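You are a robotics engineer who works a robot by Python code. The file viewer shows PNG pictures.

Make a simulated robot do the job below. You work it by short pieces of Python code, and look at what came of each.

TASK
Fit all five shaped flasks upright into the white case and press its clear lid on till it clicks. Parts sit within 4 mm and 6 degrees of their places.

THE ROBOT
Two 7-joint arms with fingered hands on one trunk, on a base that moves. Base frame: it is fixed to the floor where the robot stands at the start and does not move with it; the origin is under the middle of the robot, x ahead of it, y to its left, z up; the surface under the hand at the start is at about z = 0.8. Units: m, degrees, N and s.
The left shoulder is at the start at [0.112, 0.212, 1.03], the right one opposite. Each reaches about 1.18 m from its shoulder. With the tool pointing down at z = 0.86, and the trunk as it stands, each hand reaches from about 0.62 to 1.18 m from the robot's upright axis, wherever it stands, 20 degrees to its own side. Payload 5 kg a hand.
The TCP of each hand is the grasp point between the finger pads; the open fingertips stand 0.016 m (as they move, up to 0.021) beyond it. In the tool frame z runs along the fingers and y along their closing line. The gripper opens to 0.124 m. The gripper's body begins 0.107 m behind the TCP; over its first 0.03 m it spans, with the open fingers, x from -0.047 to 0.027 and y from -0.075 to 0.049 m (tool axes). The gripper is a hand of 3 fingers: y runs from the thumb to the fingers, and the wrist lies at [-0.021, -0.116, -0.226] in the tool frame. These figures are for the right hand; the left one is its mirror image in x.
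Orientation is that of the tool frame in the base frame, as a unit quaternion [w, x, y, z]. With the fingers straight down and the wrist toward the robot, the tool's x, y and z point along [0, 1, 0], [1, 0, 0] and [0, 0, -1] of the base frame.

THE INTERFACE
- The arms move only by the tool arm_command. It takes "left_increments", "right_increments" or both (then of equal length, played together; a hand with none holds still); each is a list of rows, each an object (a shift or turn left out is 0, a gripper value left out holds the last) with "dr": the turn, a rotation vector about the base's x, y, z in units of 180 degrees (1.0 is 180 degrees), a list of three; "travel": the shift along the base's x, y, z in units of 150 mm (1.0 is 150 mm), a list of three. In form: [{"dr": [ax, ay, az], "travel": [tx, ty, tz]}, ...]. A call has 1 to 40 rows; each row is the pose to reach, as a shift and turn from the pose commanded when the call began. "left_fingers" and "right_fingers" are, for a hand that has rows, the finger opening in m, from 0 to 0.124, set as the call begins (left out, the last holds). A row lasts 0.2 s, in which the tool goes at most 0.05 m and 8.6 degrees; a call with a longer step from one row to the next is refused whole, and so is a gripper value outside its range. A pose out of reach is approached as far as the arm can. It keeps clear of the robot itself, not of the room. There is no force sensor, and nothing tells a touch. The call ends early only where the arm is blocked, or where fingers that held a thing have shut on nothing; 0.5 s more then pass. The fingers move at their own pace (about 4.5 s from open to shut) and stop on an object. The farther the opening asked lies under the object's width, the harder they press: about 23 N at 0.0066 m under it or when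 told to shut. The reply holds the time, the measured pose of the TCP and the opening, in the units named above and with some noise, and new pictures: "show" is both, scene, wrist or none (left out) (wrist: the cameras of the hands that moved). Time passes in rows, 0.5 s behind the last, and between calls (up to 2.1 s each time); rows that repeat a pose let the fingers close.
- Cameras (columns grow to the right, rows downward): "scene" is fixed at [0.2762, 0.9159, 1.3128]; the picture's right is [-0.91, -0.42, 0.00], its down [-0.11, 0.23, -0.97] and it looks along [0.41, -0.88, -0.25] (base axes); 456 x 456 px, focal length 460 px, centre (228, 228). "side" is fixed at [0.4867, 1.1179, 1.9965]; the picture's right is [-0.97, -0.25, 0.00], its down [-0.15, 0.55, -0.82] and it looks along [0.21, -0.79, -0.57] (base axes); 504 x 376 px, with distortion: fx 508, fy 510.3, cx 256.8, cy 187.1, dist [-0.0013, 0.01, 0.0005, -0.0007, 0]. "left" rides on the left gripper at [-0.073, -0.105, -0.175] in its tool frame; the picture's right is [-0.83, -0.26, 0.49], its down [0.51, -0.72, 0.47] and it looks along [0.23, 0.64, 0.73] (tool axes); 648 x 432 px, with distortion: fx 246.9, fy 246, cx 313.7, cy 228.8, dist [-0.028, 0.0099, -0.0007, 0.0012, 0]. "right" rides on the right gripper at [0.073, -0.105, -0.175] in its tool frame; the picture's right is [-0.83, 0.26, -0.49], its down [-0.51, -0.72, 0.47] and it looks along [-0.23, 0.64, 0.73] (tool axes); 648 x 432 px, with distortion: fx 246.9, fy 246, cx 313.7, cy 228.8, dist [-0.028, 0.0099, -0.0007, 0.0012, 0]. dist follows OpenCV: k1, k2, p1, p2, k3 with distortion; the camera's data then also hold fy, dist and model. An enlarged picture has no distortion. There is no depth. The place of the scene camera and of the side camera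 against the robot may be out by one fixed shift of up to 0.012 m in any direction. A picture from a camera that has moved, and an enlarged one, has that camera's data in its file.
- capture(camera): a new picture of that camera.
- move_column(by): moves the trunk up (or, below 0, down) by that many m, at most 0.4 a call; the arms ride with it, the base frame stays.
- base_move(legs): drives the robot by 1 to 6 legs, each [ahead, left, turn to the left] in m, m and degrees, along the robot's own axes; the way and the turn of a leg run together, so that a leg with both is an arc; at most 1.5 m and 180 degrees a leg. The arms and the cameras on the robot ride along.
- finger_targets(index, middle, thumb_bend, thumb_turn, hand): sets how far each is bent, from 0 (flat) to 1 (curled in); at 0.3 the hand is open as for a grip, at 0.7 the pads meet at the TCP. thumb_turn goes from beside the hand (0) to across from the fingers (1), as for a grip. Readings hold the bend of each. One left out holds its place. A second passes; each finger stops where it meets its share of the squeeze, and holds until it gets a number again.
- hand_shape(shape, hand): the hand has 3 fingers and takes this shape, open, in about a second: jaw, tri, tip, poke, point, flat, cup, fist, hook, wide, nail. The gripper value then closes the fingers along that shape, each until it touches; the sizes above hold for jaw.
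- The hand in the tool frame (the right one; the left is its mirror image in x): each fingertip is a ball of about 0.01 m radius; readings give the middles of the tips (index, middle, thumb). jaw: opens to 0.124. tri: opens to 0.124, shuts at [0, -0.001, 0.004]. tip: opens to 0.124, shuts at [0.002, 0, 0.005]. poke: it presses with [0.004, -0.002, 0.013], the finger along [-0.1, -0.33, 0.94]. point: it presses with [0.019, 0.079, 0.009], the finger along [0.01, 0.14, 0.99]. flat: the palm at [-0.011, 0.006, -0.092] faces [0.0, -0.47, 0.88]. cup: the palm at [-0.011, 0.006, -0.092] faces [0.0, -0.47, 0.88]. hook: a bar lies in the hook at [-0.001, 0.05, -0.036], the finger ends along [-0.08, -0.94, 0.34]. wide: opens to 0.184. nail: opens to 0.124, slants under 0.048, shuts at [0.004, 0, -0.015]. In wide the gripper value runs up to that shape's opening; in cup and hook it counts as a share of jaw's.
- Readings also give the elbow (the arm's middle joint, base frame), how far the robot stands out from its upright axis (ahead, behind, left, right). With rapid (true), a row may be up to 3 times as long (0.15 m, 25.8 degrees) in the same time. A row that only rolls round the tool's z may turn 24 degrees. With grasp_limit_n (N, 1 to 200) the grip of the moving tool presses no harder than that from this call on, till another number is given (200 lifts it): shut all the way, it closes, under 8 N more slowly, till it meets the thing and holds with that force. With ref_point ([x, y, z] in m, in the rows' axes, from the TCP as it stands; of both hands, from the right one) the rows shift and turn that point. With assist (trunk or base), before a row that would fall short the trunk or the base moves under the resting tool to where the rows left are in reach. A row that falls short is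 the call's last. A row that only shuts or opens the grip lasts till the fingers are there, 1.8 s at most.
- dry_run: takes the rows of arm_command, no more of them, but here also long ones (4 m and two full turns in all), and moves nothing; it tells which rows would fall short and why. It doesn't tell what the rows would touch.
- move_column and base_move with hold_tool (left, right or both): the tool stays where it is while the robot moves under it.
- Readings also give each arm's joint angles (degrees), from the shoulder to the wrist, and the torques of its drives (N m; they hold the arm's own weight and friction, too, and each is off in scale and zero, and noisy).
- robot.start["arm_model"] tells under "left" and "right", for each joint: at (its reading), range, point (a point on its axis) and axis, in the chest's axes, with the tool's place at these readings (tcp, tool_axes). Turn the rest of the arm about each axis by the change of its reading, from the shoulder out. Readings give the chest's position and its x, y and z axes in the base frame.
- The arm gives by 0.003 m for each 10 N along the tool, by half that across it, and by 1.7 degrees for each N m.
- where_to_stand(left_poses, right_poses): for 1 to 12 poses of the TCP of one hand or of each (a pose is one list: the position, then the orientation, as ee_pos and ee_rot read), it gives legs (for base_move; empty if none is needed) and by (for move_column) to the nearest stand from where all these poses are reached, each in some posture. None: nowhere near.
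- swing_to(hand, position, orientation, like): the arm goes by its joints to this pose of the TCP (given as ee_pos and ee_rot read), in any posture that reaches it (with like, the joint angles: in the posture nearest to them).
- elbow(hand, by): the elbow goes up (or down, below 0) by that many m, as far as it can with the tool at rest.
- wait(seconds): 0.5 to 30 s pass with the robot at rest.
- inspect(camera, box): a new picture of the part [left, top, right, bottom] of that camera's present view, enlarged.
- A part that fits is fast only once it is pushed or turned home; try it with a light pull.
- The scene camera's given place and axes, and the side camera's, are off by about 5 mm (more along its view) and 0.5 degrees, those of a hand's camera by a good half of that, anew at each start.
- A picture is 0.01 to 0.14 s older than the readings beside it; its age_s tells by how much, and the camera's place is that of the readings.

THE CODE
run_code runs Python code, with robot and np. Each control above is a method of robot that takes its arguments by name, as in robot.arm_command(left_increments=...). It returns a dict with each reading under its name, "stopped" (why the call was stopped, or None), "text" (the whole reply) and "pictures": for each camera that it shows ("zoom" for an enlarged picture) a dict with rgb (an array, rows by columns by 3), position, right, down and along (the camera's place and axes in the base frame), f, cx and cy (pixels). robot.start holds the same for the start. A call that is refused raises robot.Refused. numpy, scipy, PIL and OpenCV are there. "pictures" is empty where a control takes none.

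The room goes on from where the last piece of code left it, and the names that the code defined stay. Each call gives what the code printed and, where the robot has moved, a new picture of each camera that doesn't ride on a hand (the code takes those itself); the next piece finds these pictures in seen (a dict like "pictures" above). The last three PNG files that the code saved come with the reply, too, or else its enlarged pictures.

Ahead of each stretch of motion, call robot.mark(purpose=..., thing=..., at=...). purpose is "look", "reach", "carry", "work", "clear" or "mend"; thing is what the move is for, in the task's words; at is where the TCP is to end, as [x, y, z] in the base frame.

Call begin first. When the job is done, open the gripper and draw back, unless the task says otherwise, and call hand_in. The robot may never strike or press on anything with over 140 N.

Request:
begin()

```text
The code runs in /workdir/runs/start0.
clock: 0.0
left_ee_pos: [0.7994, 0.0334, 1.0399]
left_ee_rot: [0.0, 0.707, 0.707, 0.0]
left_finger_gap: 0.1235
left_shape: jaw
left_bend: [0.3, 0.3, 0.3, 0.97]
left_fingertips: [[-0.0091, 0.0712, 0.004], [0.0155, 0.072, 0.0052], [0.0, -0.0718, 0.0023]]
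left_joint angles: [117.9, 21.1, -44.3, 101.6, 46.7, -115.2, 51.7]
left_joint torques: [62.95, 0.04, 16.63, 3.38, -1.29, 1.25, -0.05]
left_elbow: [0.5625, 0.3606, 0.9697]
right_ee_pos: [0.6112, -0.5362, 1.1253]
right_ee_rot: [0.0, 0.708, 0.706, 0.0]
right_finger_gap: 0.124
right_shape: jaw
right_bend: [0.3, 0.3, 0.3, 0.97]
right_fingertips: [[0.0085, 0.0706, 0.0042], [-0.0165, 0.0719, 0.0049], [-0.0003, -0.0713, 0.0015]]
right_joint angles: [57.4, 109.4, 7.3, 106.4, 104.8, -73.5, 18.6]
right_joint torques: [13.18, 32.88, 14.54, -4.78, 0.05, 1.21, 0.15]
right_elbow: [0.0961, -0.6616, 1.1956]
trunk travel left (down, up): [-0.219, 0.344]
robot x, y, heading: [0.0003, -0.0031, -0.1]
stands out: [0.895, 0.303, 0.45, 0.748]
chest position: [0.0958, -0.001, 1.0424]
chest axes: [[0.7775, 0.0, -0.6289], [0.0, 1.0, 0.0], [0.6289, 0.0, 0.7775]]
at 0 s; pictures: scene, side
```

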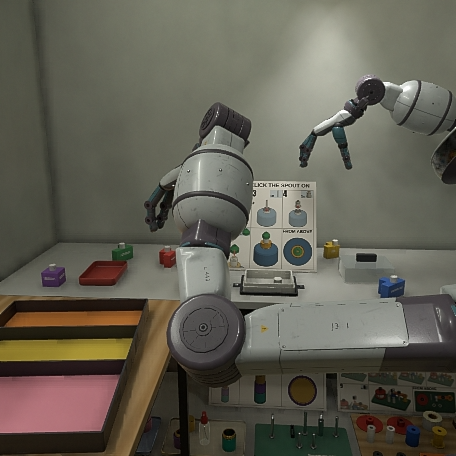

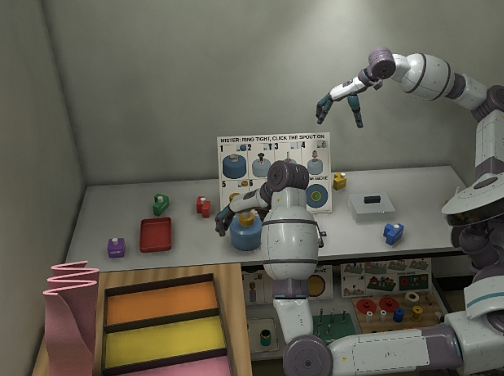

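```python
from PIL import Image
import json
print(robot.start.keys())
print(robot.start['text'])
print(json.dumps(robot.start['arm_model'],default=lambda o: np.array(o).tolist())[:4000])
def sv(p,name,scale=1):
    im=Image.fromarray(np.array(p['rgb']).astype(np.uint8))
    if scale!=1: im=im.resize((int(im.width*scale),int(im.height*scale)),Image.LANCZOS)
    im.save(name)
r=robot.capture(camera='left'); pl=r['pictures']['left']; sv(pl,'l.png',2)
r=robot.capture(camera='right'); pr=r['pictures']['right']; sv(pr,'r.png',2)
print({k:v for k,v in pl.items() if k!='rgb'})
```

```text
dict_keys(['stopped', 'text', 'clock', 'left_ee_pos', 'left_ee_rot', 'left_finger_gap', 'left_shape', 'left_bend', 'left_fingertips', 'left_joint angles', 'left_joint torques', 'left_elbow', 'right_ee_pos', 'right_ee_rot', 'right_finger_gap', 'right_shape', 'right_bend', 'right_fingertips', 'right_joint angles', 'right_joint torques', 'right_elbow', 'trunk travel left (down, up)', 'robot x, y, heading', 'stands out', 'chest position', 'chest axes', 'pictures', 'arm_model'])
clock: 0.0
left_ee_pos: [0.7994, 0.0334, 1.0399]
left_ee_rot: [0.0, 0.707, 0.707, 0.0]
left_finger_gap: 0.1235
left_shape: jaw
left_bend: [0.3, 0.3, 0.3, 0.97]
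left_fingertips: [[-0.0091, 0.0712, 0.004], [0.0155, 0.072, 0.0052], [0.0, -0.0718, 0.0023]]
left_joint angles: [117.9, 21.1, -44.3, 101.6, 46.7, -115.2, 51.7]
left_joint torques: [62.95, 0.04, 16.63, 3.38, -1.29, 1.25, -0.05]
left_elbow: [0.5625, 0.3606, 0.9697]
right_ee_pos: [0.6112, -0.5362, 1.1253]
right_ee_rot: [0.0, 0.708, 0.706, 0.0]
right_finger_gap: 0.124
right_shape: jaw
right_bend: [0.3, 0.3, 0.3, 0.97]
right_fingertips: [[0.0085, 0.0706, 0.0042], [-0.0165, 0.0719, 0.0049], [-0.0003, -0.0713, 0.0015]]
right_joint angles: [57.4, 109.4, 7.3, 106.4, 104.8, -73.5, 18.6]
right_joint torques: [13.18, 32.88, 14.54, -4.78, 0.05, 1.21, 0.15]
right_elbow: [0.0961, -0.6616, 1.1956]
trunk travel left (down, up): [-0.219, 0.344]
robot x, y, heading: [0.0003, -0.0031, -0.1]
stands out: [0.895, 0.303, 0.45, 0.748]
chest position: [0.0958, -0.001, 1.0424]
chest axes: [[0.7775, 0.0, -0.6289], [0.0, 1.0, 0.0], [0.6289, 0.0, 0.7775]]
{"left": {"at": [117.87, 21.13, -44.26, 101.62, 46.65, -115.17, 51.69], "range": [[-66.0, 170.0], [-23.0, 147.0], [-147.0, 147.0], [2.0, 144.0], [-164.0, 164.0], [-115.0, 115.0], [-172.0, 172.0]], "point": [[0.02, 0.1279, 0.0], [0.02, 0.2117, 0.0], [0.1383, 0.2635, 0.0626], [0.4104, 0.3608, 0.2356], [0.3996, 0.2684, 0.3478], [0.3167, 0.0552, 0.5423], [0.37, 0.0552, 0.5289]], "axis": [[0.0, -1.0, 0.0], [-0.4675, 0.0, 0.884], [-0.8245, -0.3605, -0.436], [0.5545, -0.668, -0.4962], [0.2761, 0.7102, -0.6476], [-0.1903, -0.62, -0.7612], [-0.9701, -0.0003, 0.2427]], "slides": [false, false, false, false, false, false, false], "tcp": [0.5485, 0.0339, 0.4397], "tool_axes": [[-0.0003, 1.0, -0.0001], [0.7777, 0.0003, 0.6287], [0.6287, 0.0001, -0.7777]]}, "right": {"at": [57.36, 109.41, 7.31, 106.37, 104.8, -73.54, 18.63], "range": [[-66.0, 170.0], [-23.0, 147.0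], [-147.0, 147.0], [2.0, 144.0], [-164.0, 164.0], [-115.0, 115.0], [-172.0, 172.0]], "point": [[0.02, -0.128, 0.0], [0.02, -0.2117, 0.0], [-0.0202, -0.3471, 0.0257], [-0.0983, -0.6614, 0.1181], [-0.0336, -0.6502, 0.2482], [0.1151, -0.5582, 0.4924], [0.1685, -0.5582, 0.479]], "axis": [[0.0, -1.0, 0.0], [-0.5394, 0.0, -0.8421], [-0.2798, -0.9432, 0.1792], [-0.8564, 0.3296, 0.3974], [0.4952, 0.3064, 0.813], [0.0774, -0.9476, 0.3099], [0.9702, 0.0, -0.2424]], "slides": [false, false, false, false, false, false, false], "tcp": [0.347, -0.5369, 0.3899], "tool_axes": [[0.0, 1.0, 0.0], [0.7774, 0.0, 0.629], [0.629, 0.0, -0.7774]]}}
{'position': array([ 0.6937, -0.0408,  1.2153]), 'right': array([-0.2592, -0.8302, -0.4936]), 'down': array([-0.7221,  0.506 , -0.4717]), 'along': array([ 0.6414,  0.2341, -0.7306]), 'f': 246.9, 'cx': 313.7, 'cy': 228.8, 'fy': 246.0, 'dist': array([-0.028 ,  0.0099, -0.0007,  0.0012,  0.    ]), 'model': 'radial', 'age_s': 0.035}
at 0 s; pictures: l.png, r.png
```

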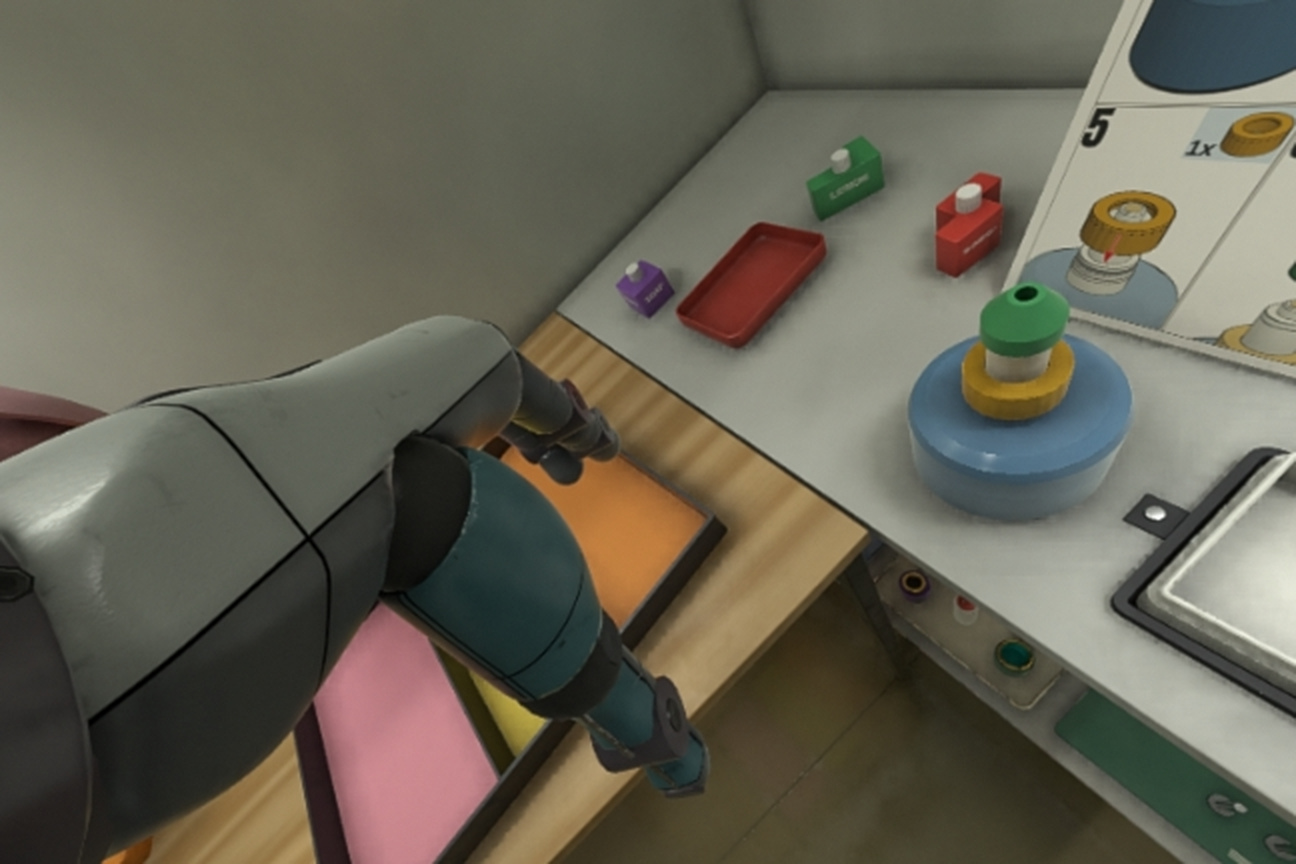

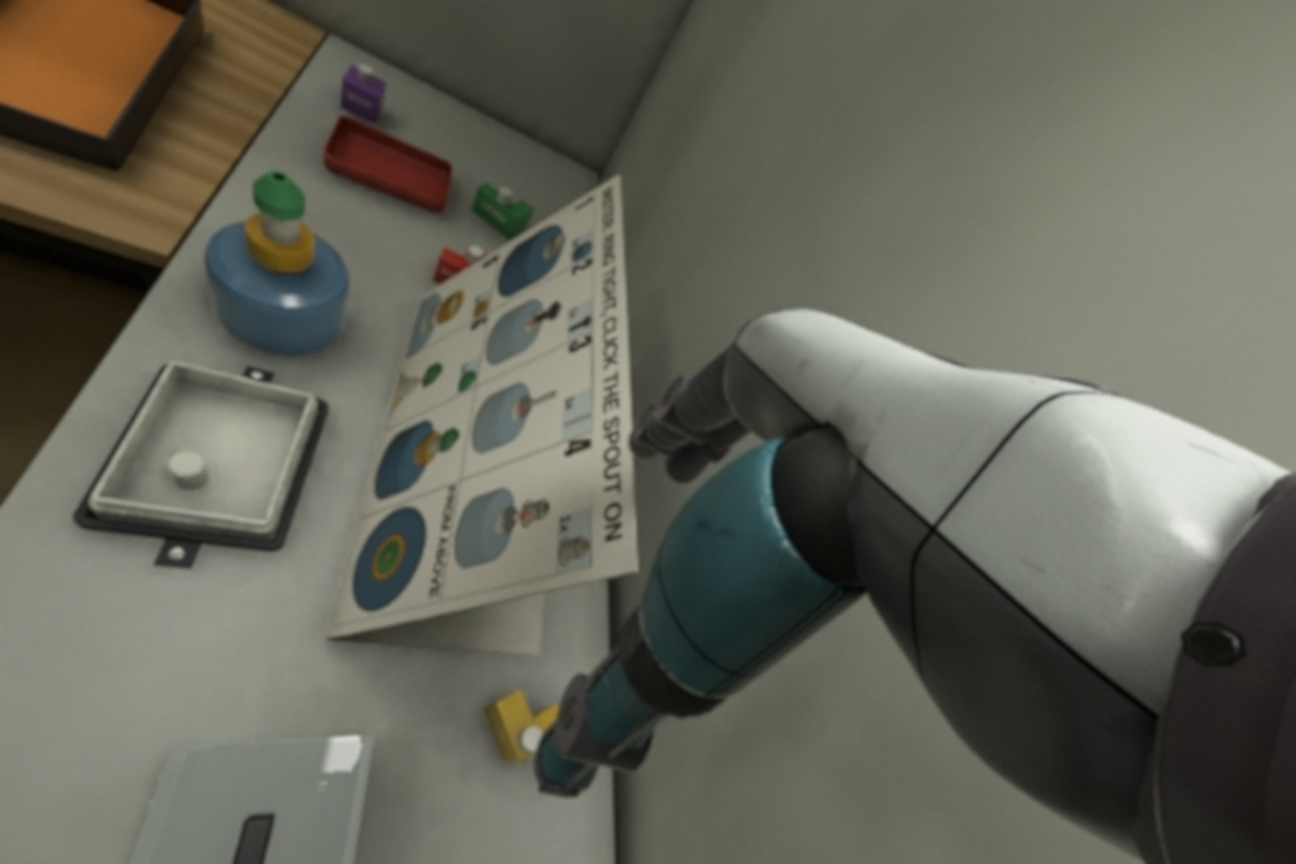

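```python
import cv2
def ray(p,u,v):
    f=p['f']; fy=p.get('fy',f) or f
    if p.get('dist') is not None:
        K=np.array([[f,0,p['cx']],[0,fy,p['cy']],[0,0,1.]])
        x,y=cv2.undistortPoints(np.array([[[u,v]]],float),K,np.array(p['dist'],float))[0,0]
    else: x,y=(u-p['cx'])/f,(v-p['cy'])/fy
    d=np.array(p['along'])+x*np.array(p['right'])+y*np.array(p['down'])
    return np.array(p['position'],float),d/np.linalg.norm(d)
def onz(p,u,v,z):
    o,d=ray(p,u,v); return o+d*(z-o[2])/d[2]
def proj(p,P):
    P=np.atleast_2d(np.array(P,float))-np.array(p['position'])
    R=np.array([p['right'],p['down'],p['along']],float)
    c=P@np.linalg.inv(R)
    x=c[:,0]/c[:,2]; y=c[:,1]/c[:,2]
    f=p['f']; fy=p.get('fy',f) or f
    if p.get('dist') is not None:
        k1,k2,p1,p2,k3=p['dist']; r2=x*x+y*y; k=1+k1*r2+k2*r2**2+k3*r2**3
        x,y=x*k+2*p1*x*y+p2*(r2+2*x*x), y*k+p1*(r2+2*y*y)+2*p2*x*y
    return np.stack([x*f+p['cx'],y*fy+p['cy']],1)
def tri(rs):
    A=np.zeros((3,3));b=np.zeros(3)
    for o,d in rs:
        M=np.eye(3)-np.outer(d,d);A+=M;b+=M@o
    X=np.linalg.solve(A,b)
    return X,[float(np.linalg.norm(np.cross(X-o,d))) for o,d in rs]
Z={}
def zoom(cam,box,name,save=True):
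    r=robot.inspect(camera=cam,box=[int(b) for b in box]); p=r['pictures']['zoom']; Z[name]=p
    if save: sv(p,name+'.png')
    return p
sc=robot.start['pictures']['scene']; sd=robot.start['pictures']['side']
p=zoom('side',[90,170,230,280],'sideA'); print({k:v for k,v in p.items() if k!='rgb'},p['rgb'].shape)
zoom('side',[300,150,430,260],'sideB')
zoom('right',[20,160,190,300],'rcase')
np.set_printoptions(precision=4,suppress=True)
for n,(u,v) in dict(purple=(116,252),green=(161,209),red=(203,212),yellow=(339,185),blue=(393,238),lid=(372,208),mister=(246,240)).items(): print(n,onz(sd,u,v,0.8))
```

```text
{'position': array([0.4867, 1.1179, 1.9965]), 'right': array([-0.9672, -0.2541,  0.    ]), 'down': array([-0.1453,  0.5531, -0.8204]), 'along': array([ 0.2085, -0.7934, -0.5718]), 'f': 1746.1, 'cx': 584.4, 'cy': 58.4, 'age_s': 0.05} (376, 504, 3)
purple [ 1.2971 -0.0373  0.8   ]
green [ 1.2448 -0.3049  0.8   ]
red [ 1.0809 -0.3283  0.8   ]
yellow [ 0.5973 -0.6436  0.8   ]
blue [ 0.3669 -0.3583  0.8   ]
lid [ 0.4533 -0.5194  0.8   ]
mister [ 0.8765 -0.2131  0.8   ]
at 0 s; pictures: sideA.png, sideB.png, rcase.png
```

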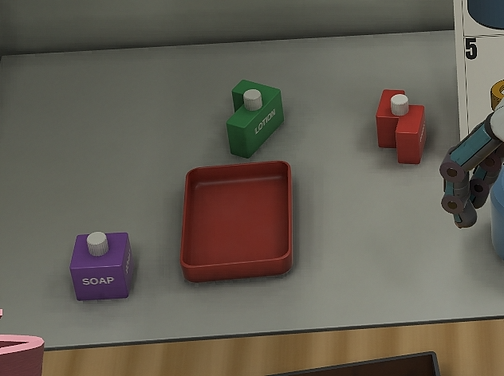

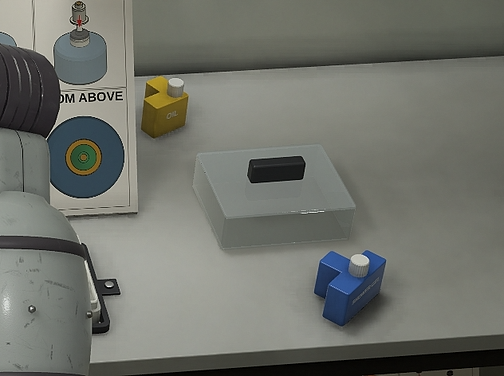

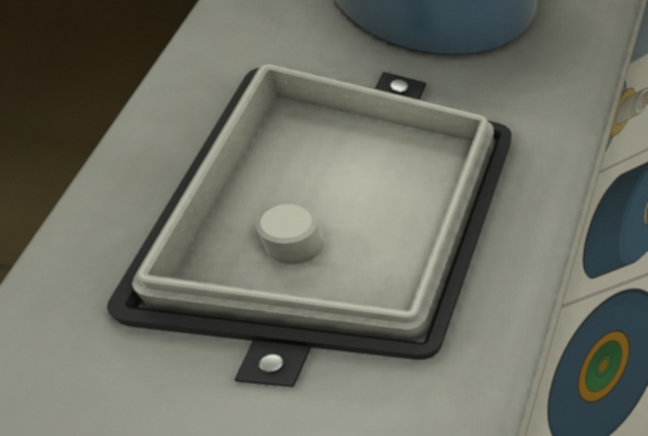

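```python
def zc(cam,P,w,name,base=None,save=False):
    b=base or {'side':sd,'scene':sc,'left':pl,'right':pr}[cam]
    u,v=proj(b,P)[0]; H,W=b['rgb'].shape[:2]; h=w*H/W
    u=min(max(u,w/2),W-w/2); v=min(max(v,h/2),H-h/2)
    return zoom(cam,[round(u-w/2),round(v-h/2),round(u+w/2),round(v+h/2)],name,save)
G=dict(purple=[1.297,-0.037,.8],green=[1.245,-.305,.8],red=[1.081,-.328,.8],yellow=[.597,-.644,.8],blue=[.367,-.358,.8])
def montage(ps,name,cols=3):
    ims=[np.array(p['rgb'] if isinstance(p,dict) else p).astype(np.uint8) for p in ps]
    H=max(i.shape[0] for i in ims);W=max(i.shape[1] for i in ims)
    rows=(len(ims)+cols-1)//cols
    M=np.zeros((rows*H,cols*W,3),np.uint8)
    for k,i in enumerate(ims): M[k//cols*H:k//cols*H+i.shape[0],k%cols*W:k%cols*W+i.shape[1]]=i
    Image.fromarray(M).save(name)
for n,P in G.items():
    P=np.array(P)+[0,0,.02]
    zc('side',P,60,'side_'+n); zc('scene',P,60,'scene_'+n)
montage([Z['side_'+n] for n in G],'m1.png'); montage([Z['scene_'+n] for n in G],'m2.png')
for n in ['purple','green','red']: zc('left',np.array(G[n])+[0,0,.02],100,'left_'+n)
for n in ['purple','green','yellow']: zc('right',np.array(G[n])+[0,0,.02],100,'right_'+n)
montage([Z['left_'+n] for n in ['purple','green','red']]+[Z['right_'+n] for n in ['purple','green','yellow']],'m3.png')
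```

```text
at 0 s; pictures: m1.png, m2.png, m3.png
```

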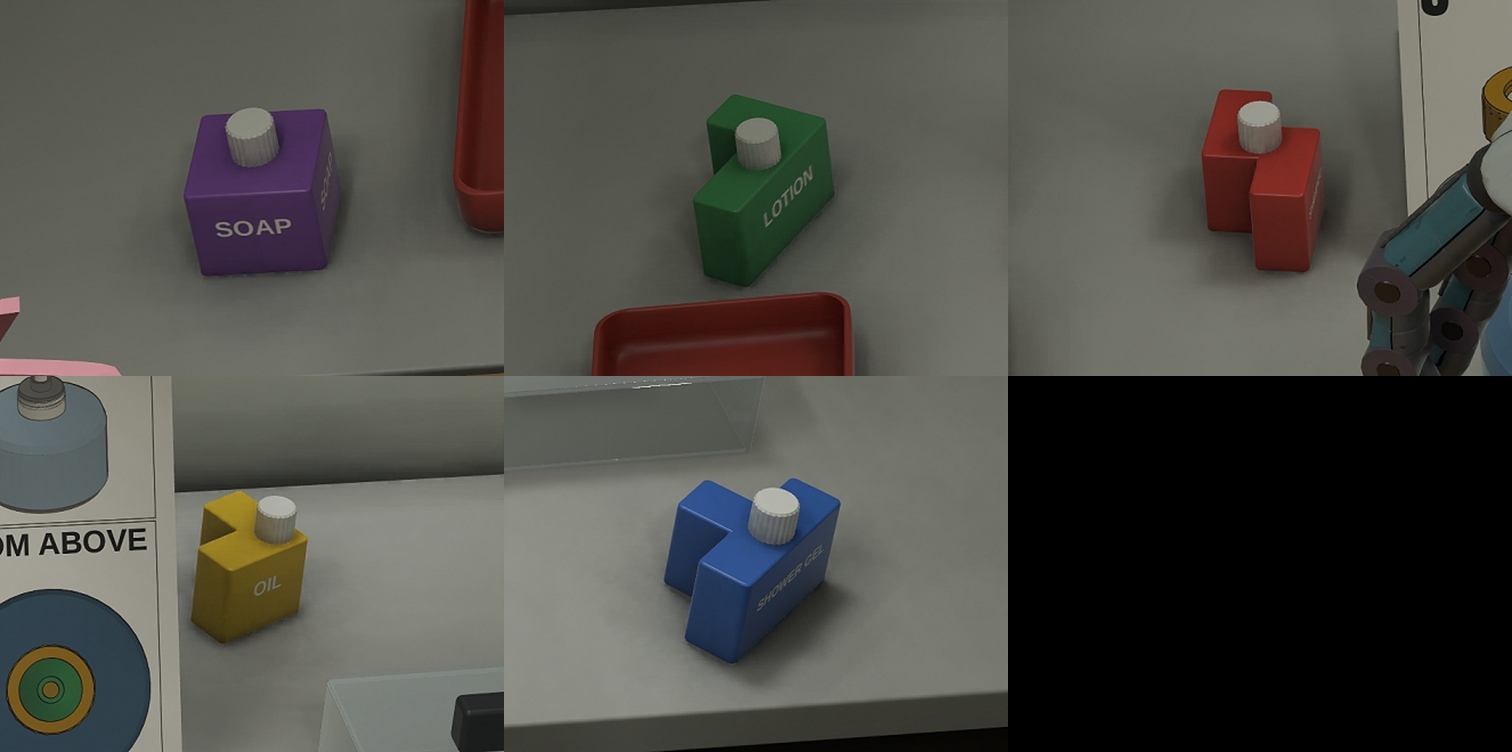

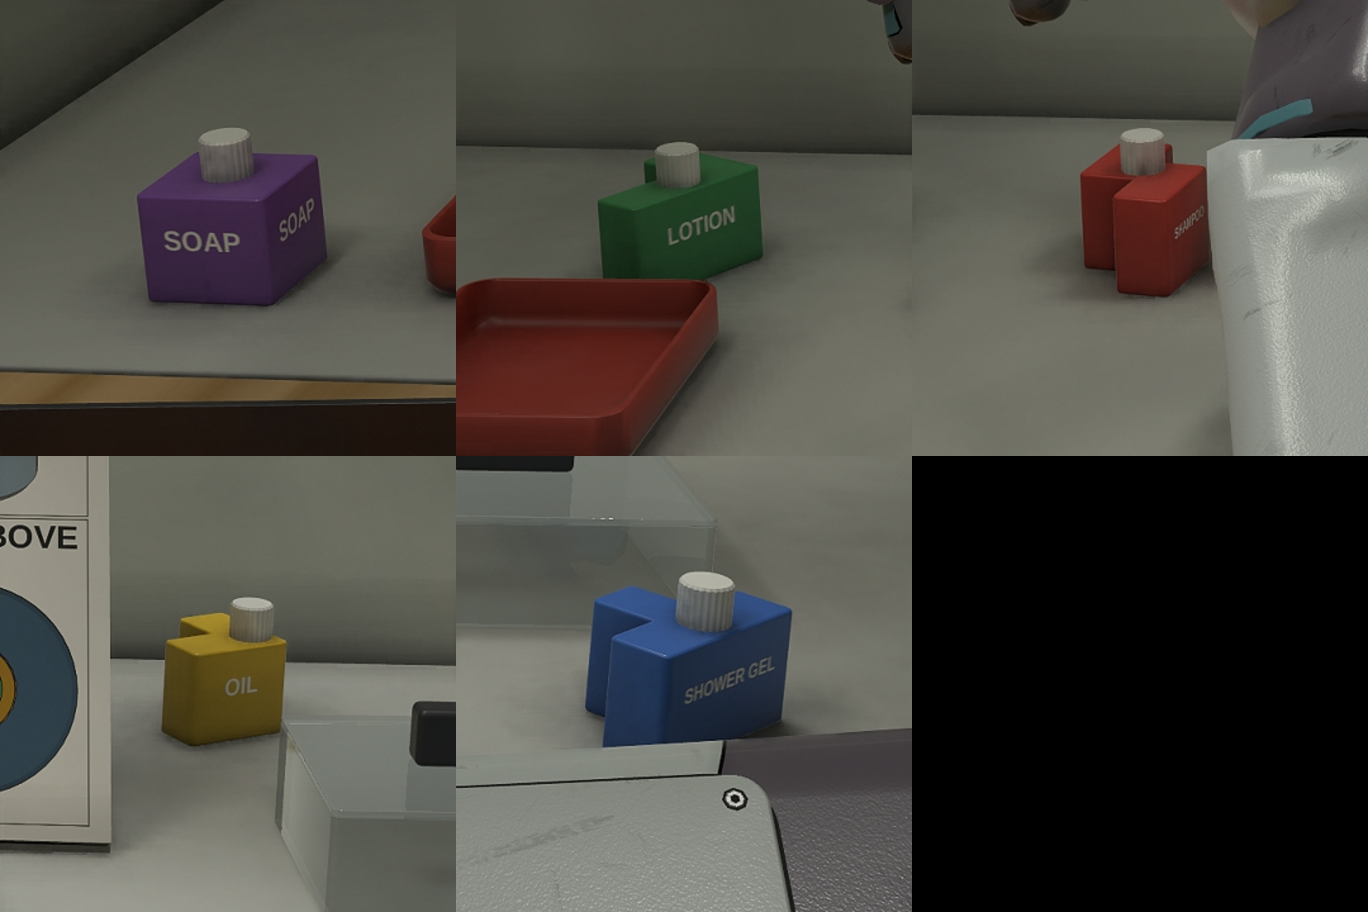

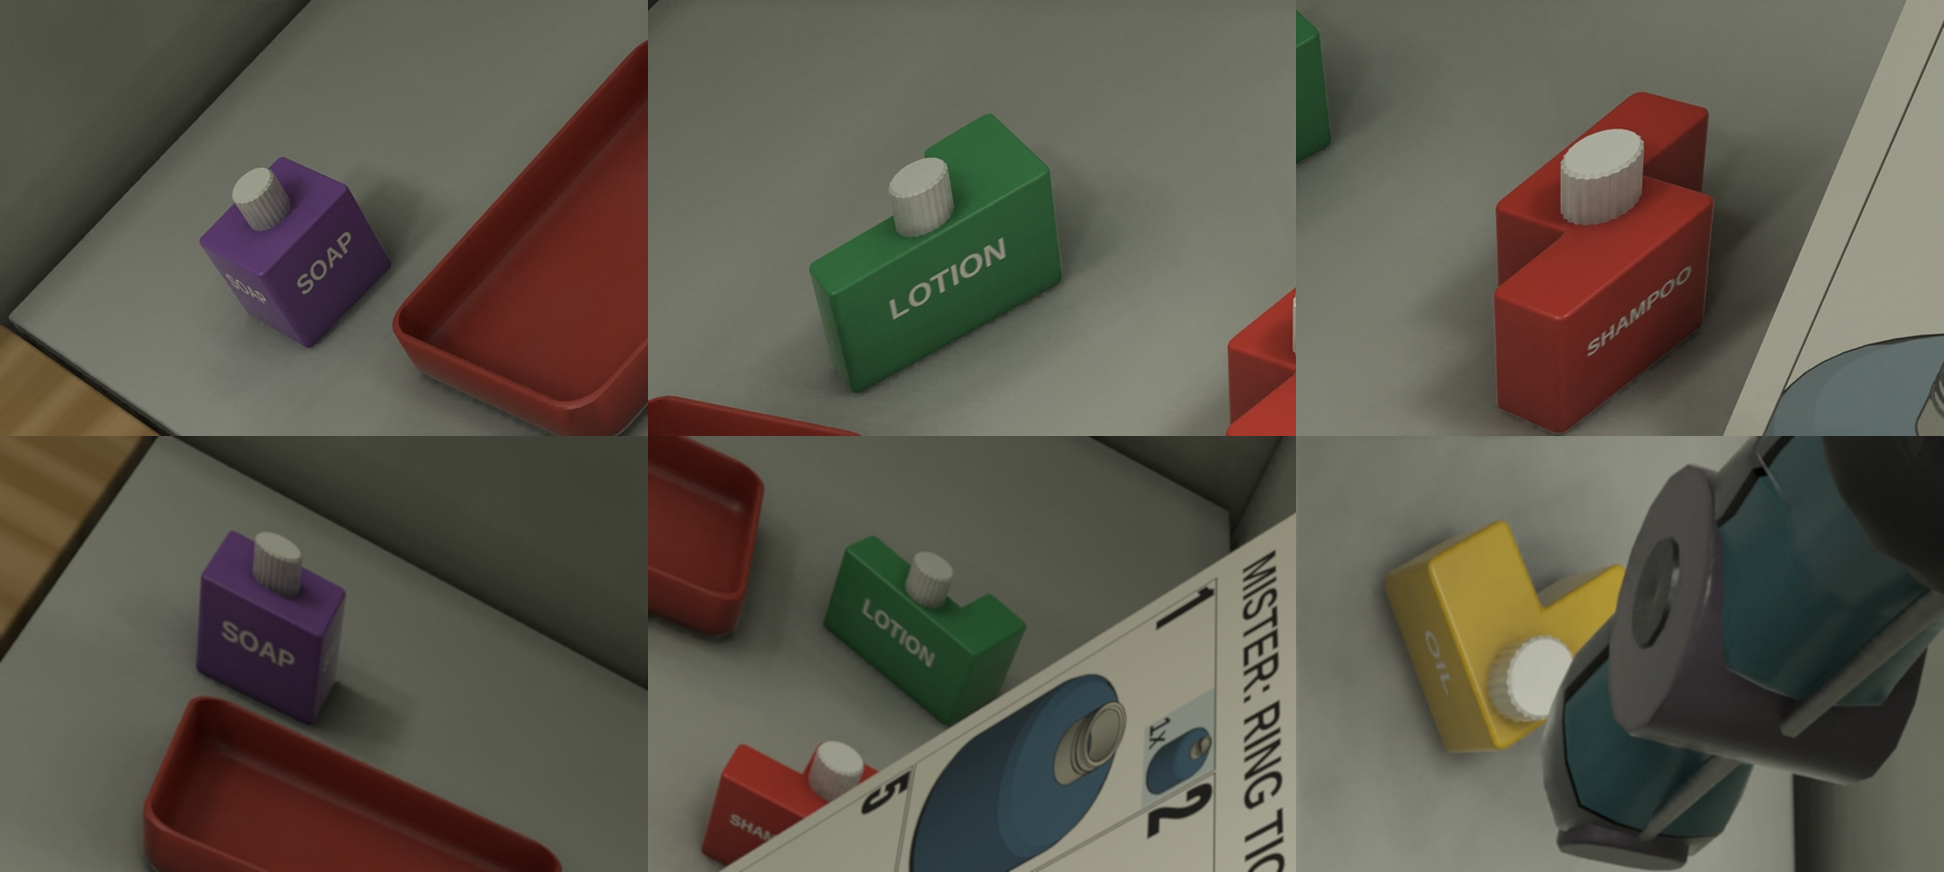

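```python
obs=dict(purple=dict(side=(250,122),scene=(224,135),left=(253,184),right=(277,111)),
green=dict(side=(253,131),scene=(221,148),left=(270,177),right=(284,129)),
red=dict(side=(251,112),scene=(230,134),left=(306,153)),
yellow=dict(side=(277,130),scene=(252,147),right=(245,241)),
blue=dict(side=(272,125),scene=(250,125)))
CAP={}
for n,o in obs.items():
    X,e=tri([ray(Z[c+'_'+n],*uv) for c,uv in o.items()]); CAP[n]=X; print(n,X,np.round(e,4))
print(onz(Z['rcase'],300,200,.8))
zc('scene',[.68,-.3,.81],90,'scene_case'); zc('side',[.45,-.5,.83],70,'side_lid'); zc('scene',[.45,-.5,.83],70,'scene_lid')
zoom('right',[40,332,190,432],'right_lid',False); zoom('left',[498,210,648,310],'left_case',False);zoom('left',[498,270,648,370],'left_case2',False)
montage([Z[k] for k in ['scene_case','side_lid','scene_lid','right_lid','left_case','left_case2']],'m1.png')
```

```text
purple [ 1.2783 -0.0218  0.8661] [0.0067 0.0011 0.0027 0.005 ]
green [ 1.2255 -0.28    0.8666] [0.008  0.0022 0.0049 0.0052]
red [ 1.0687 -0.3138  0.8675] [0.0066 0.0011 0.0076]
yellow [ 0.5799 -0.607   0.8752] [0.0059 0.0024 0.0051]
blue [ 0.3639 -0.3475  0.8649] [0.0006 0.0006]
[ 0.6891 -0.2399  0.8   ]
at 0 s; pictures: m1.png
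```

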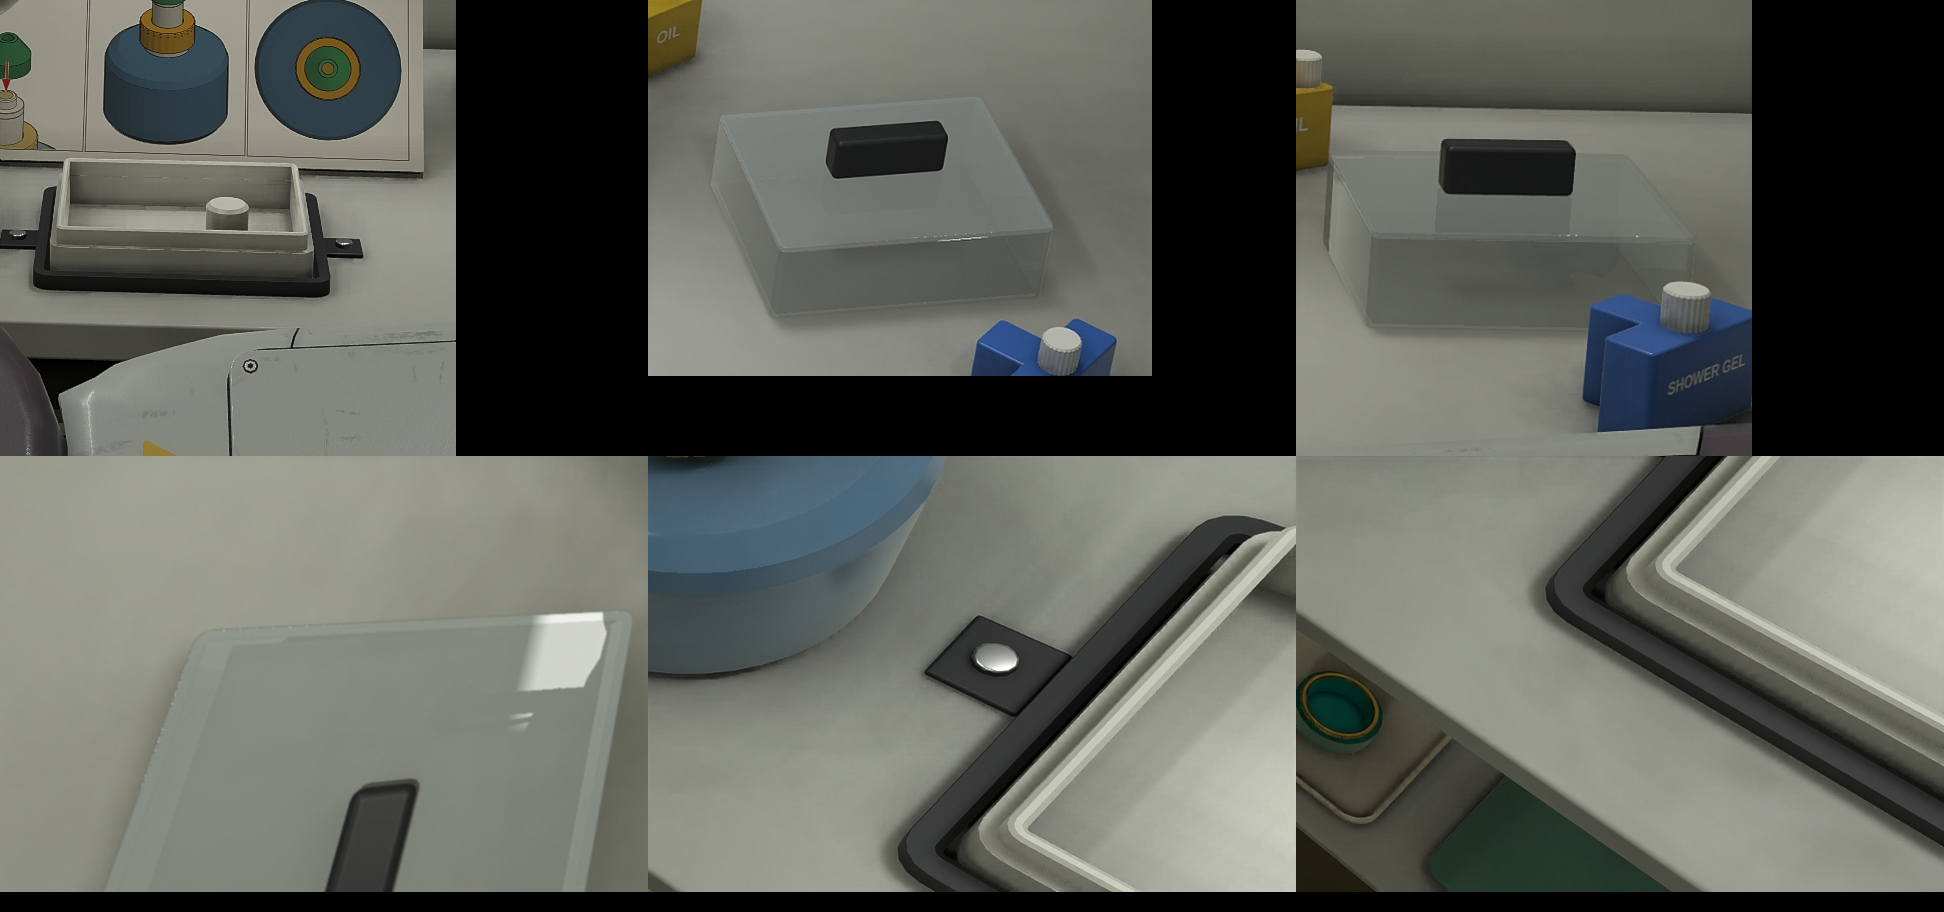

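```python
rc=Z['rcase']; s2=Z['scene_case']
prs={'c_fl':((266,68),(57,230)),'c_bl':((490,119),(64,160)),'c_br':((416,322),(297,164)),'c_fr':((140,277),(305,235)),'peg':((288,221),(227,205)),'s1':((400,86),(17,235)),'s2':((270,363),(343,243))}
PT={}
for k,(a,b) in prs.items():
    X,e=tri([ray(rc,*a),ray(s2,*b)]); PT[k]=X; print(k,X,np.round(e,4))
print(tri([ray(rc,400,86),ray(Z['left_case'],348,202)]),tri([ray(rc,266,68),ray(Z['left_case'],367,370)]))
for a,b in [('c_fl','c_fr'),('c_bl','c_br'),('c_fl','c_bl'),('c_fr','c_br')]:
    d=PT[a]-PT[b]; print(a,b,np.linalg.norm(d),np.degrees(np.arctan2(d[1],d[0])))
print('table',[onz(sd,u,v,.8) for u,v in [(62,272),(87,186),(455,166),(470,254),(240,265),(254,375)]])
# card
print('card top', tri([ray(pr,620/2,175/2),ray(sd,217,136)]), tri([ray(pr,638/2,571/2),ray(sd,330,132)]))
print('card bottom',onz(pr,328/2,637/2,.8),onz(pr,541/2,652/2,.8),onz(sd,333,212,.8),onz(pl,1000/2,292/2,.8))
print('mister top',tri([ray(pr,279/2,177/2),ray(pl,1026/2,293/2)]))
print('lid knob',tri([ray(Z['side_lid'],889-648,131),ray(Z['scene_lid'],1507-1296,144)]))
sv(sd,'side2.png',2.5); sv(sc,'scene2.png',2)
```

```text
c_fl [ 0.7375 -0.1899  0.8369] [0.0035 0.0035]
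c_bl [ 0.7767 -0.2921  0.8382] [0.0032 0.0032]
c_br [ 0.6475 -0.3408  0.84  ] [0.0034 0.0034]
c_fr [ 0.6118 -0.2369  0.8393] [0.0021 0.0021]
peg [ 0.6646 -0.2609  0.8396] [0.0023 0.0023]
s1 [ 0.7805 -0.2312  0.8123] [0.0026 0.0026]
s2 [ 0.6061 -0.2956  0.8142] [0.0025 0.0025]
(array([ 0.78  , -0.2295,  0.8068]), [0.0005821333965109552, 0.0005821333965109125]) (array([ 0.7362, -0.1887,  0.8323]), [0.00027162321948809705, 0.00027162321948802695])
c_fl c_fr 0.134218140154753 20.530527847088706
c_bl c_br 0.13805134667815275 20.64125812076253
c_fl c_bl 0.10953447859103156 110.96560799585151
c_fr c_br 0.10983407133833233 108.9595576241613
table [array([1.4242, 0.097 , 0.8   ]), array([ 1.6032, -0.372 ,  0.8   ]), array([ 0.1237, -0.919 ,  0.8   ]), array([ 0.105 , -0.3398,  0.8   ]), array([ 0.8614, -0.0848,  0.8   ]), array([0.7062, 0.312 , 0.8   ])]
card top (array([ 1.0424, -0.4295,  1.0743]), [0.007752549087985817, 0.007752549087985596]) (array([ 0.6429, -0.5656,  1.0785]), [0.005456984088262436, 0.005456984088262574])
card bottom [ 0.5961 -0.4263  0.8   ] [ 0.6614 -0.6078  0.8   ] [ 0.5968 -0.4555  0.8   ] [ 0.9961 -0.2916  0.8   ]
mister top (array([ 0.8628, -0.1952,  0.9711]), [0.0001741147030119448, 0.0001741147030121616])
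lid knob (array([ 0.4585, -0.4851,  0.8758]), [0.00022824776846670246, 0.00022824776846672992])
at 0 s; pictures: side2.png, scene2.png
```

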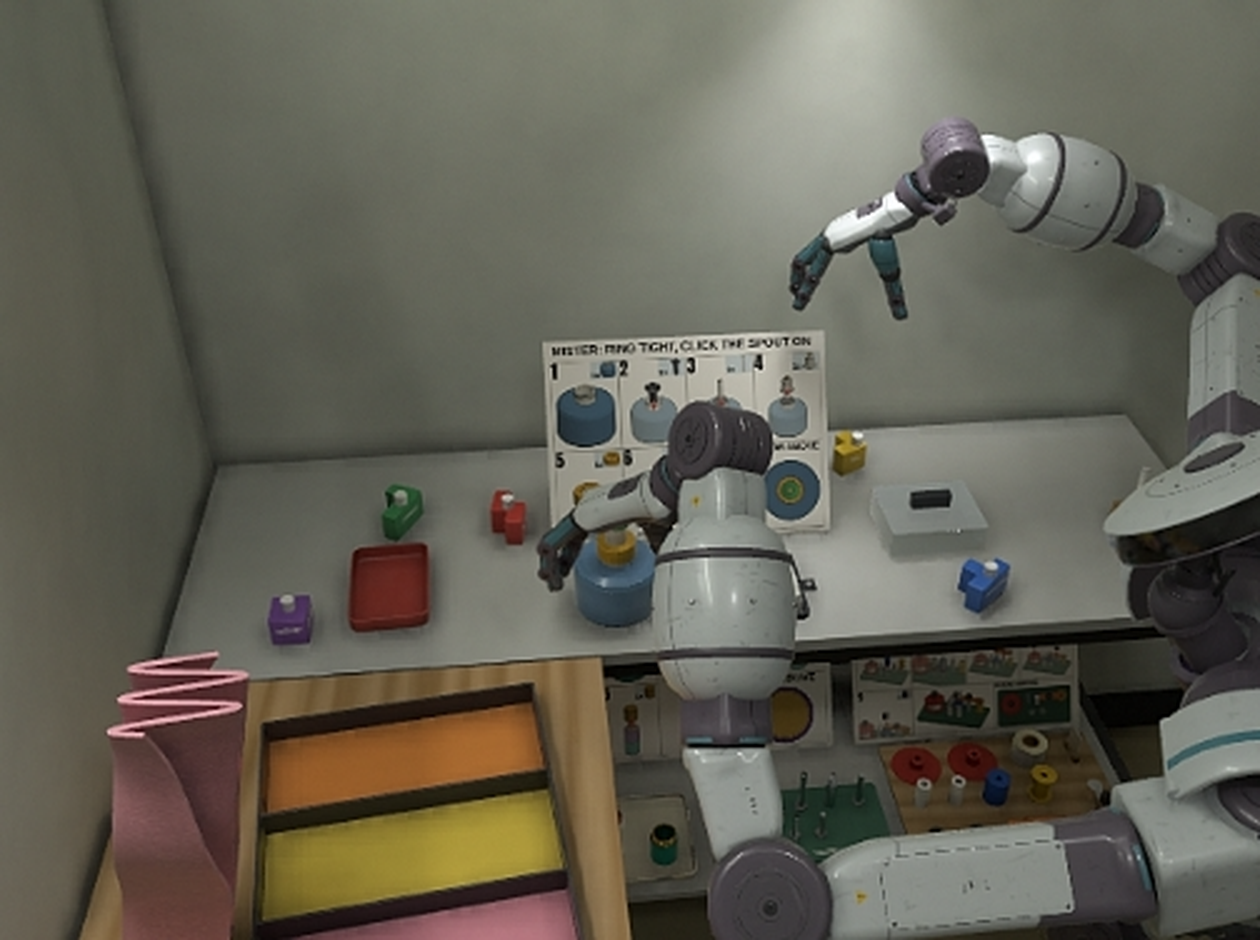

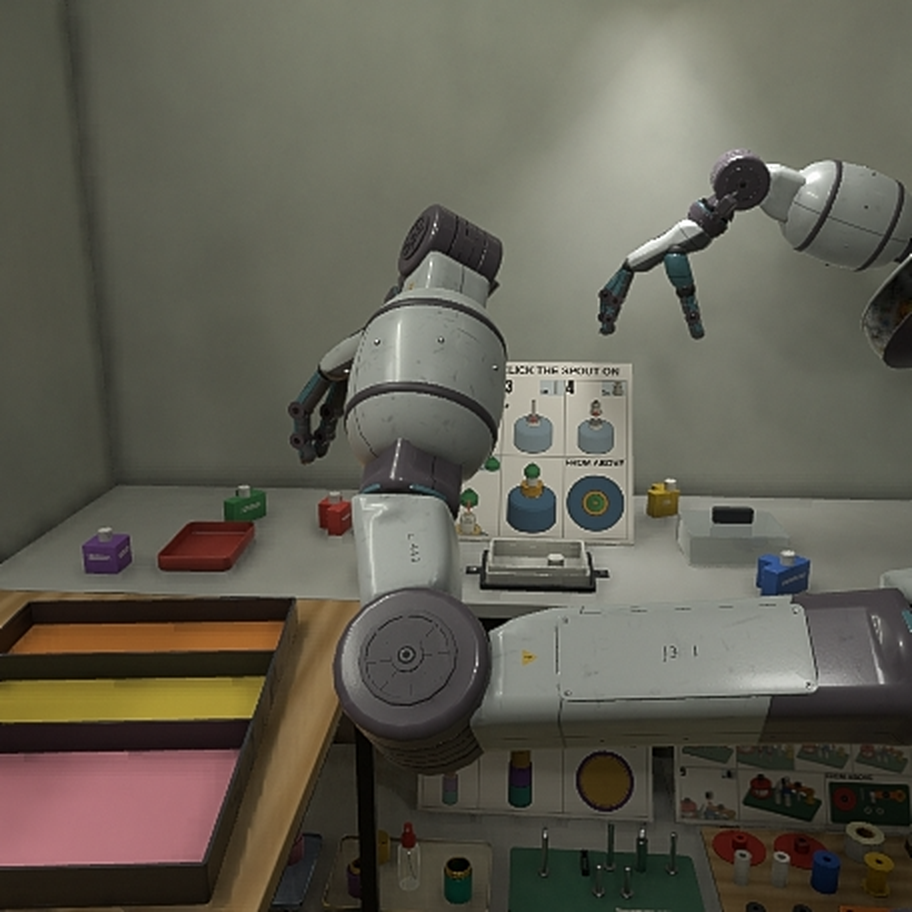

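```python
from scipy.optimize import least_squares
from scipy.spatial.transform import Rotation as Rot
from scipy import ndimage as ndi
# cells relative to the cap (in cells)
SH=dict(purple=[(-.5,-.5),(.5,-.5),(.5,.5),(-.5,.5)],
 green=[(-1,0),(0,0),(1,0),(1,1)],
 red=[(-1,-.5),(0,-.5),(0,.5),(1,.5)],
 yellow=[(0,0),(1,0),(0,1)],
 blue=[(-1,0),(0,0),(1,0),(0,1)])
BOX=dict(purple=[(-1,1,-1,1)],green=[(-1.5,1.5,-.5,.5),(.5,1.5,-.5,1.5)],red=[(-1.5,.5,-1,0),(-.5,.5,-1,1),(-.5,1.5,0,1)],
 yellow=[(-.5,1.5,-.5,.5),(-.5,.5,-.5,1.5)],blue=[(-1.5,1.5,-.5,.5),(-.5,.5,-.5,1.5)])
def R2(a): a=np.radians(a); return np.array([[np.cos(a),-np.sin(a)],[np.sin(a),np.cos(a)]])
def Rz(a): return Rot.from_euler('z',a,degrees=True).as_matrix()
def places(n):
    out={}
    for k in range(4):
        c=np.array(SH[n])@R2(90*k).T; m=c.min(0)
        for i in range(5):
            for j in range(4):
                cc=frozenset(map(tuple,np.round(c-m+[i,j]).astype(int).tolist()))
                if all(0<=a<5 and 0<=b<4 for a,b in cc) and (1,2) not in cc and cc not in out: out[cc]=(90*k,np.round(-m+[i,j]-[2,1.5],2))
    return out
PL={n:places(n) for n in SH}; sols=[]
def rec(ns,used,cur):
    if not ns: sols.append(dict(cur)); return
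    for cc,v in PL[ns[0]].items():
        if not cc&used: rec(ns[1:],used|cc,cur+[(ns[0],(cc,v))])
rec(list(SH),frozenset(),[])
for s in sols:
    for j in range(3,-1,-1): print(''.join(next((n[0] for n,(cc,v) in s.items() if (i,j) in cc),'*') for i in range(5)))
    print({n:v for n,(cc,v) in s.items()})
for n,pts in dict(green=[(190,200),(242,210),(323,118),(230,94),(203,123)],red=[(194,154),(211,90),(263,91),(312,129),(302,196),(243,194)],blue=[(196,564),(245,587),(337,500),(290,478),(204,480),(174,507)],yellow=[(199,549),(231,571),(308,537),(242,491),(203,505)],purple=[(184,196),(315,191),(327,110),(203,116)]).items():
    print(n,[np.round((onz(Z['side_'+n],u,v%376,.85)-onz(Z['side_'+n],*obs[n]['side'],.868))[:2],4).tolist() for u,v in pts])
```

```text
gggrr
g*rrb
ppybb
ppyyb
{'purple': (0, array([-1.5, -1. ])), 'green': (180, array([-1. ,  1.5])), 'red': (0, array([1., 1.])), 'yellow': (0, array([ 0. , -1.5])), 'blue': (90, array([ 2. , -0.5]))}
green [[0.0179, 0.0332], [-0.0075, 0.0341], [-0.015, -0.04], [0.0339, -0.0466], [0.0365, -0.0224]]
red [[0.0233, 0.0137], [0.0329, -0.0344], [0.0096, -0.0397], [-0.0217, -0.0177], [-0.0337, 0.0308], [-0.008, 0.036]]
blue [[0.0272, 0.0271], [0.0068, 0.037], [-0.0286, -0.031], [-0.0088, -0.0411], [0.0267, -0.0304], [0.0381, -0.0086]]
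yellow [[0.0334, 0.0194], [0.0161, 0.0343], [-0.0162, -0.0044], [0.0198, -0.0368], [0.0366, -0.0195]]
purple [[0.0168, 0.0296], [-0.0326, 0.0135], [-0.0143, -0.0331], [0.0332, -0.0168]]
at 0 s; pictures: none, as the robot has not moved
```

```python
S0=robot.start
def q2R(q): return Rot.from_quat([q[1],q[2],q[3],q[0]]).as_matrix()
def R2q(R): q=Rot.from_matrix(R).as_quat(); return [float(q[3]),float(q[0]),float(q[1]),float(q[2])]
Tr=np.array(S0['right_ee_pos']); Rr=q2R(S0['right_ee_rot']); Tl=np.array(S0['left_ee_pos']); Rl=q2R(S0['left_ee_rot'])
a=[zc('scene',Tr+Rr@[0,.07,-.02],50,'a'),zc('scene',Tr+Rr@[0,-.07,-.02],50,'a'),zc('scene',Tr+Rr@[0,-.05,-.1],140,'a'),
zc('left',Tl+Rl@[0,.07,-.01],100,'a'),zc('left',Tl+Rl@[0,-.07,-.01],130,'a'),zc('side',Tr+Rr@[0,0,-.04],80,'a')]
def bright(p,g=0.6): return (255*(np.array(p['rgb'])/255.)**g).astype(np.uint8)
montage([bright(x) for x in a],'m1.png')
r=robot.capture(camera='side'); print(r.keys()); print(r['text'])
print(repr(pr['position']),repr(Z['rcase']['position']),repr(Z['right_lid']['position']),pr['along'],Z['rcase']['along'],Z['right_lid']['along'])
print([m for m in dir(robot) if not m.startswith('_')])
```

```text
dict_keys(['stopped', 'text', 'taken', 'pictures'])
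taken
array([ 0.5068, -0.4636,  1.3025]) array([ 0.5068, -0.4636,  1.3025]) array([ 0.5068, -0.4636,  1.3025]) [ 0.6419 -0.2331 -0.7305] [ 0.6419 -0.2331 -0.7305] [ 0.6419 -0.2331 -0.7305]
['Refused', 'start']
at 0 s; pictures: m1.png
```

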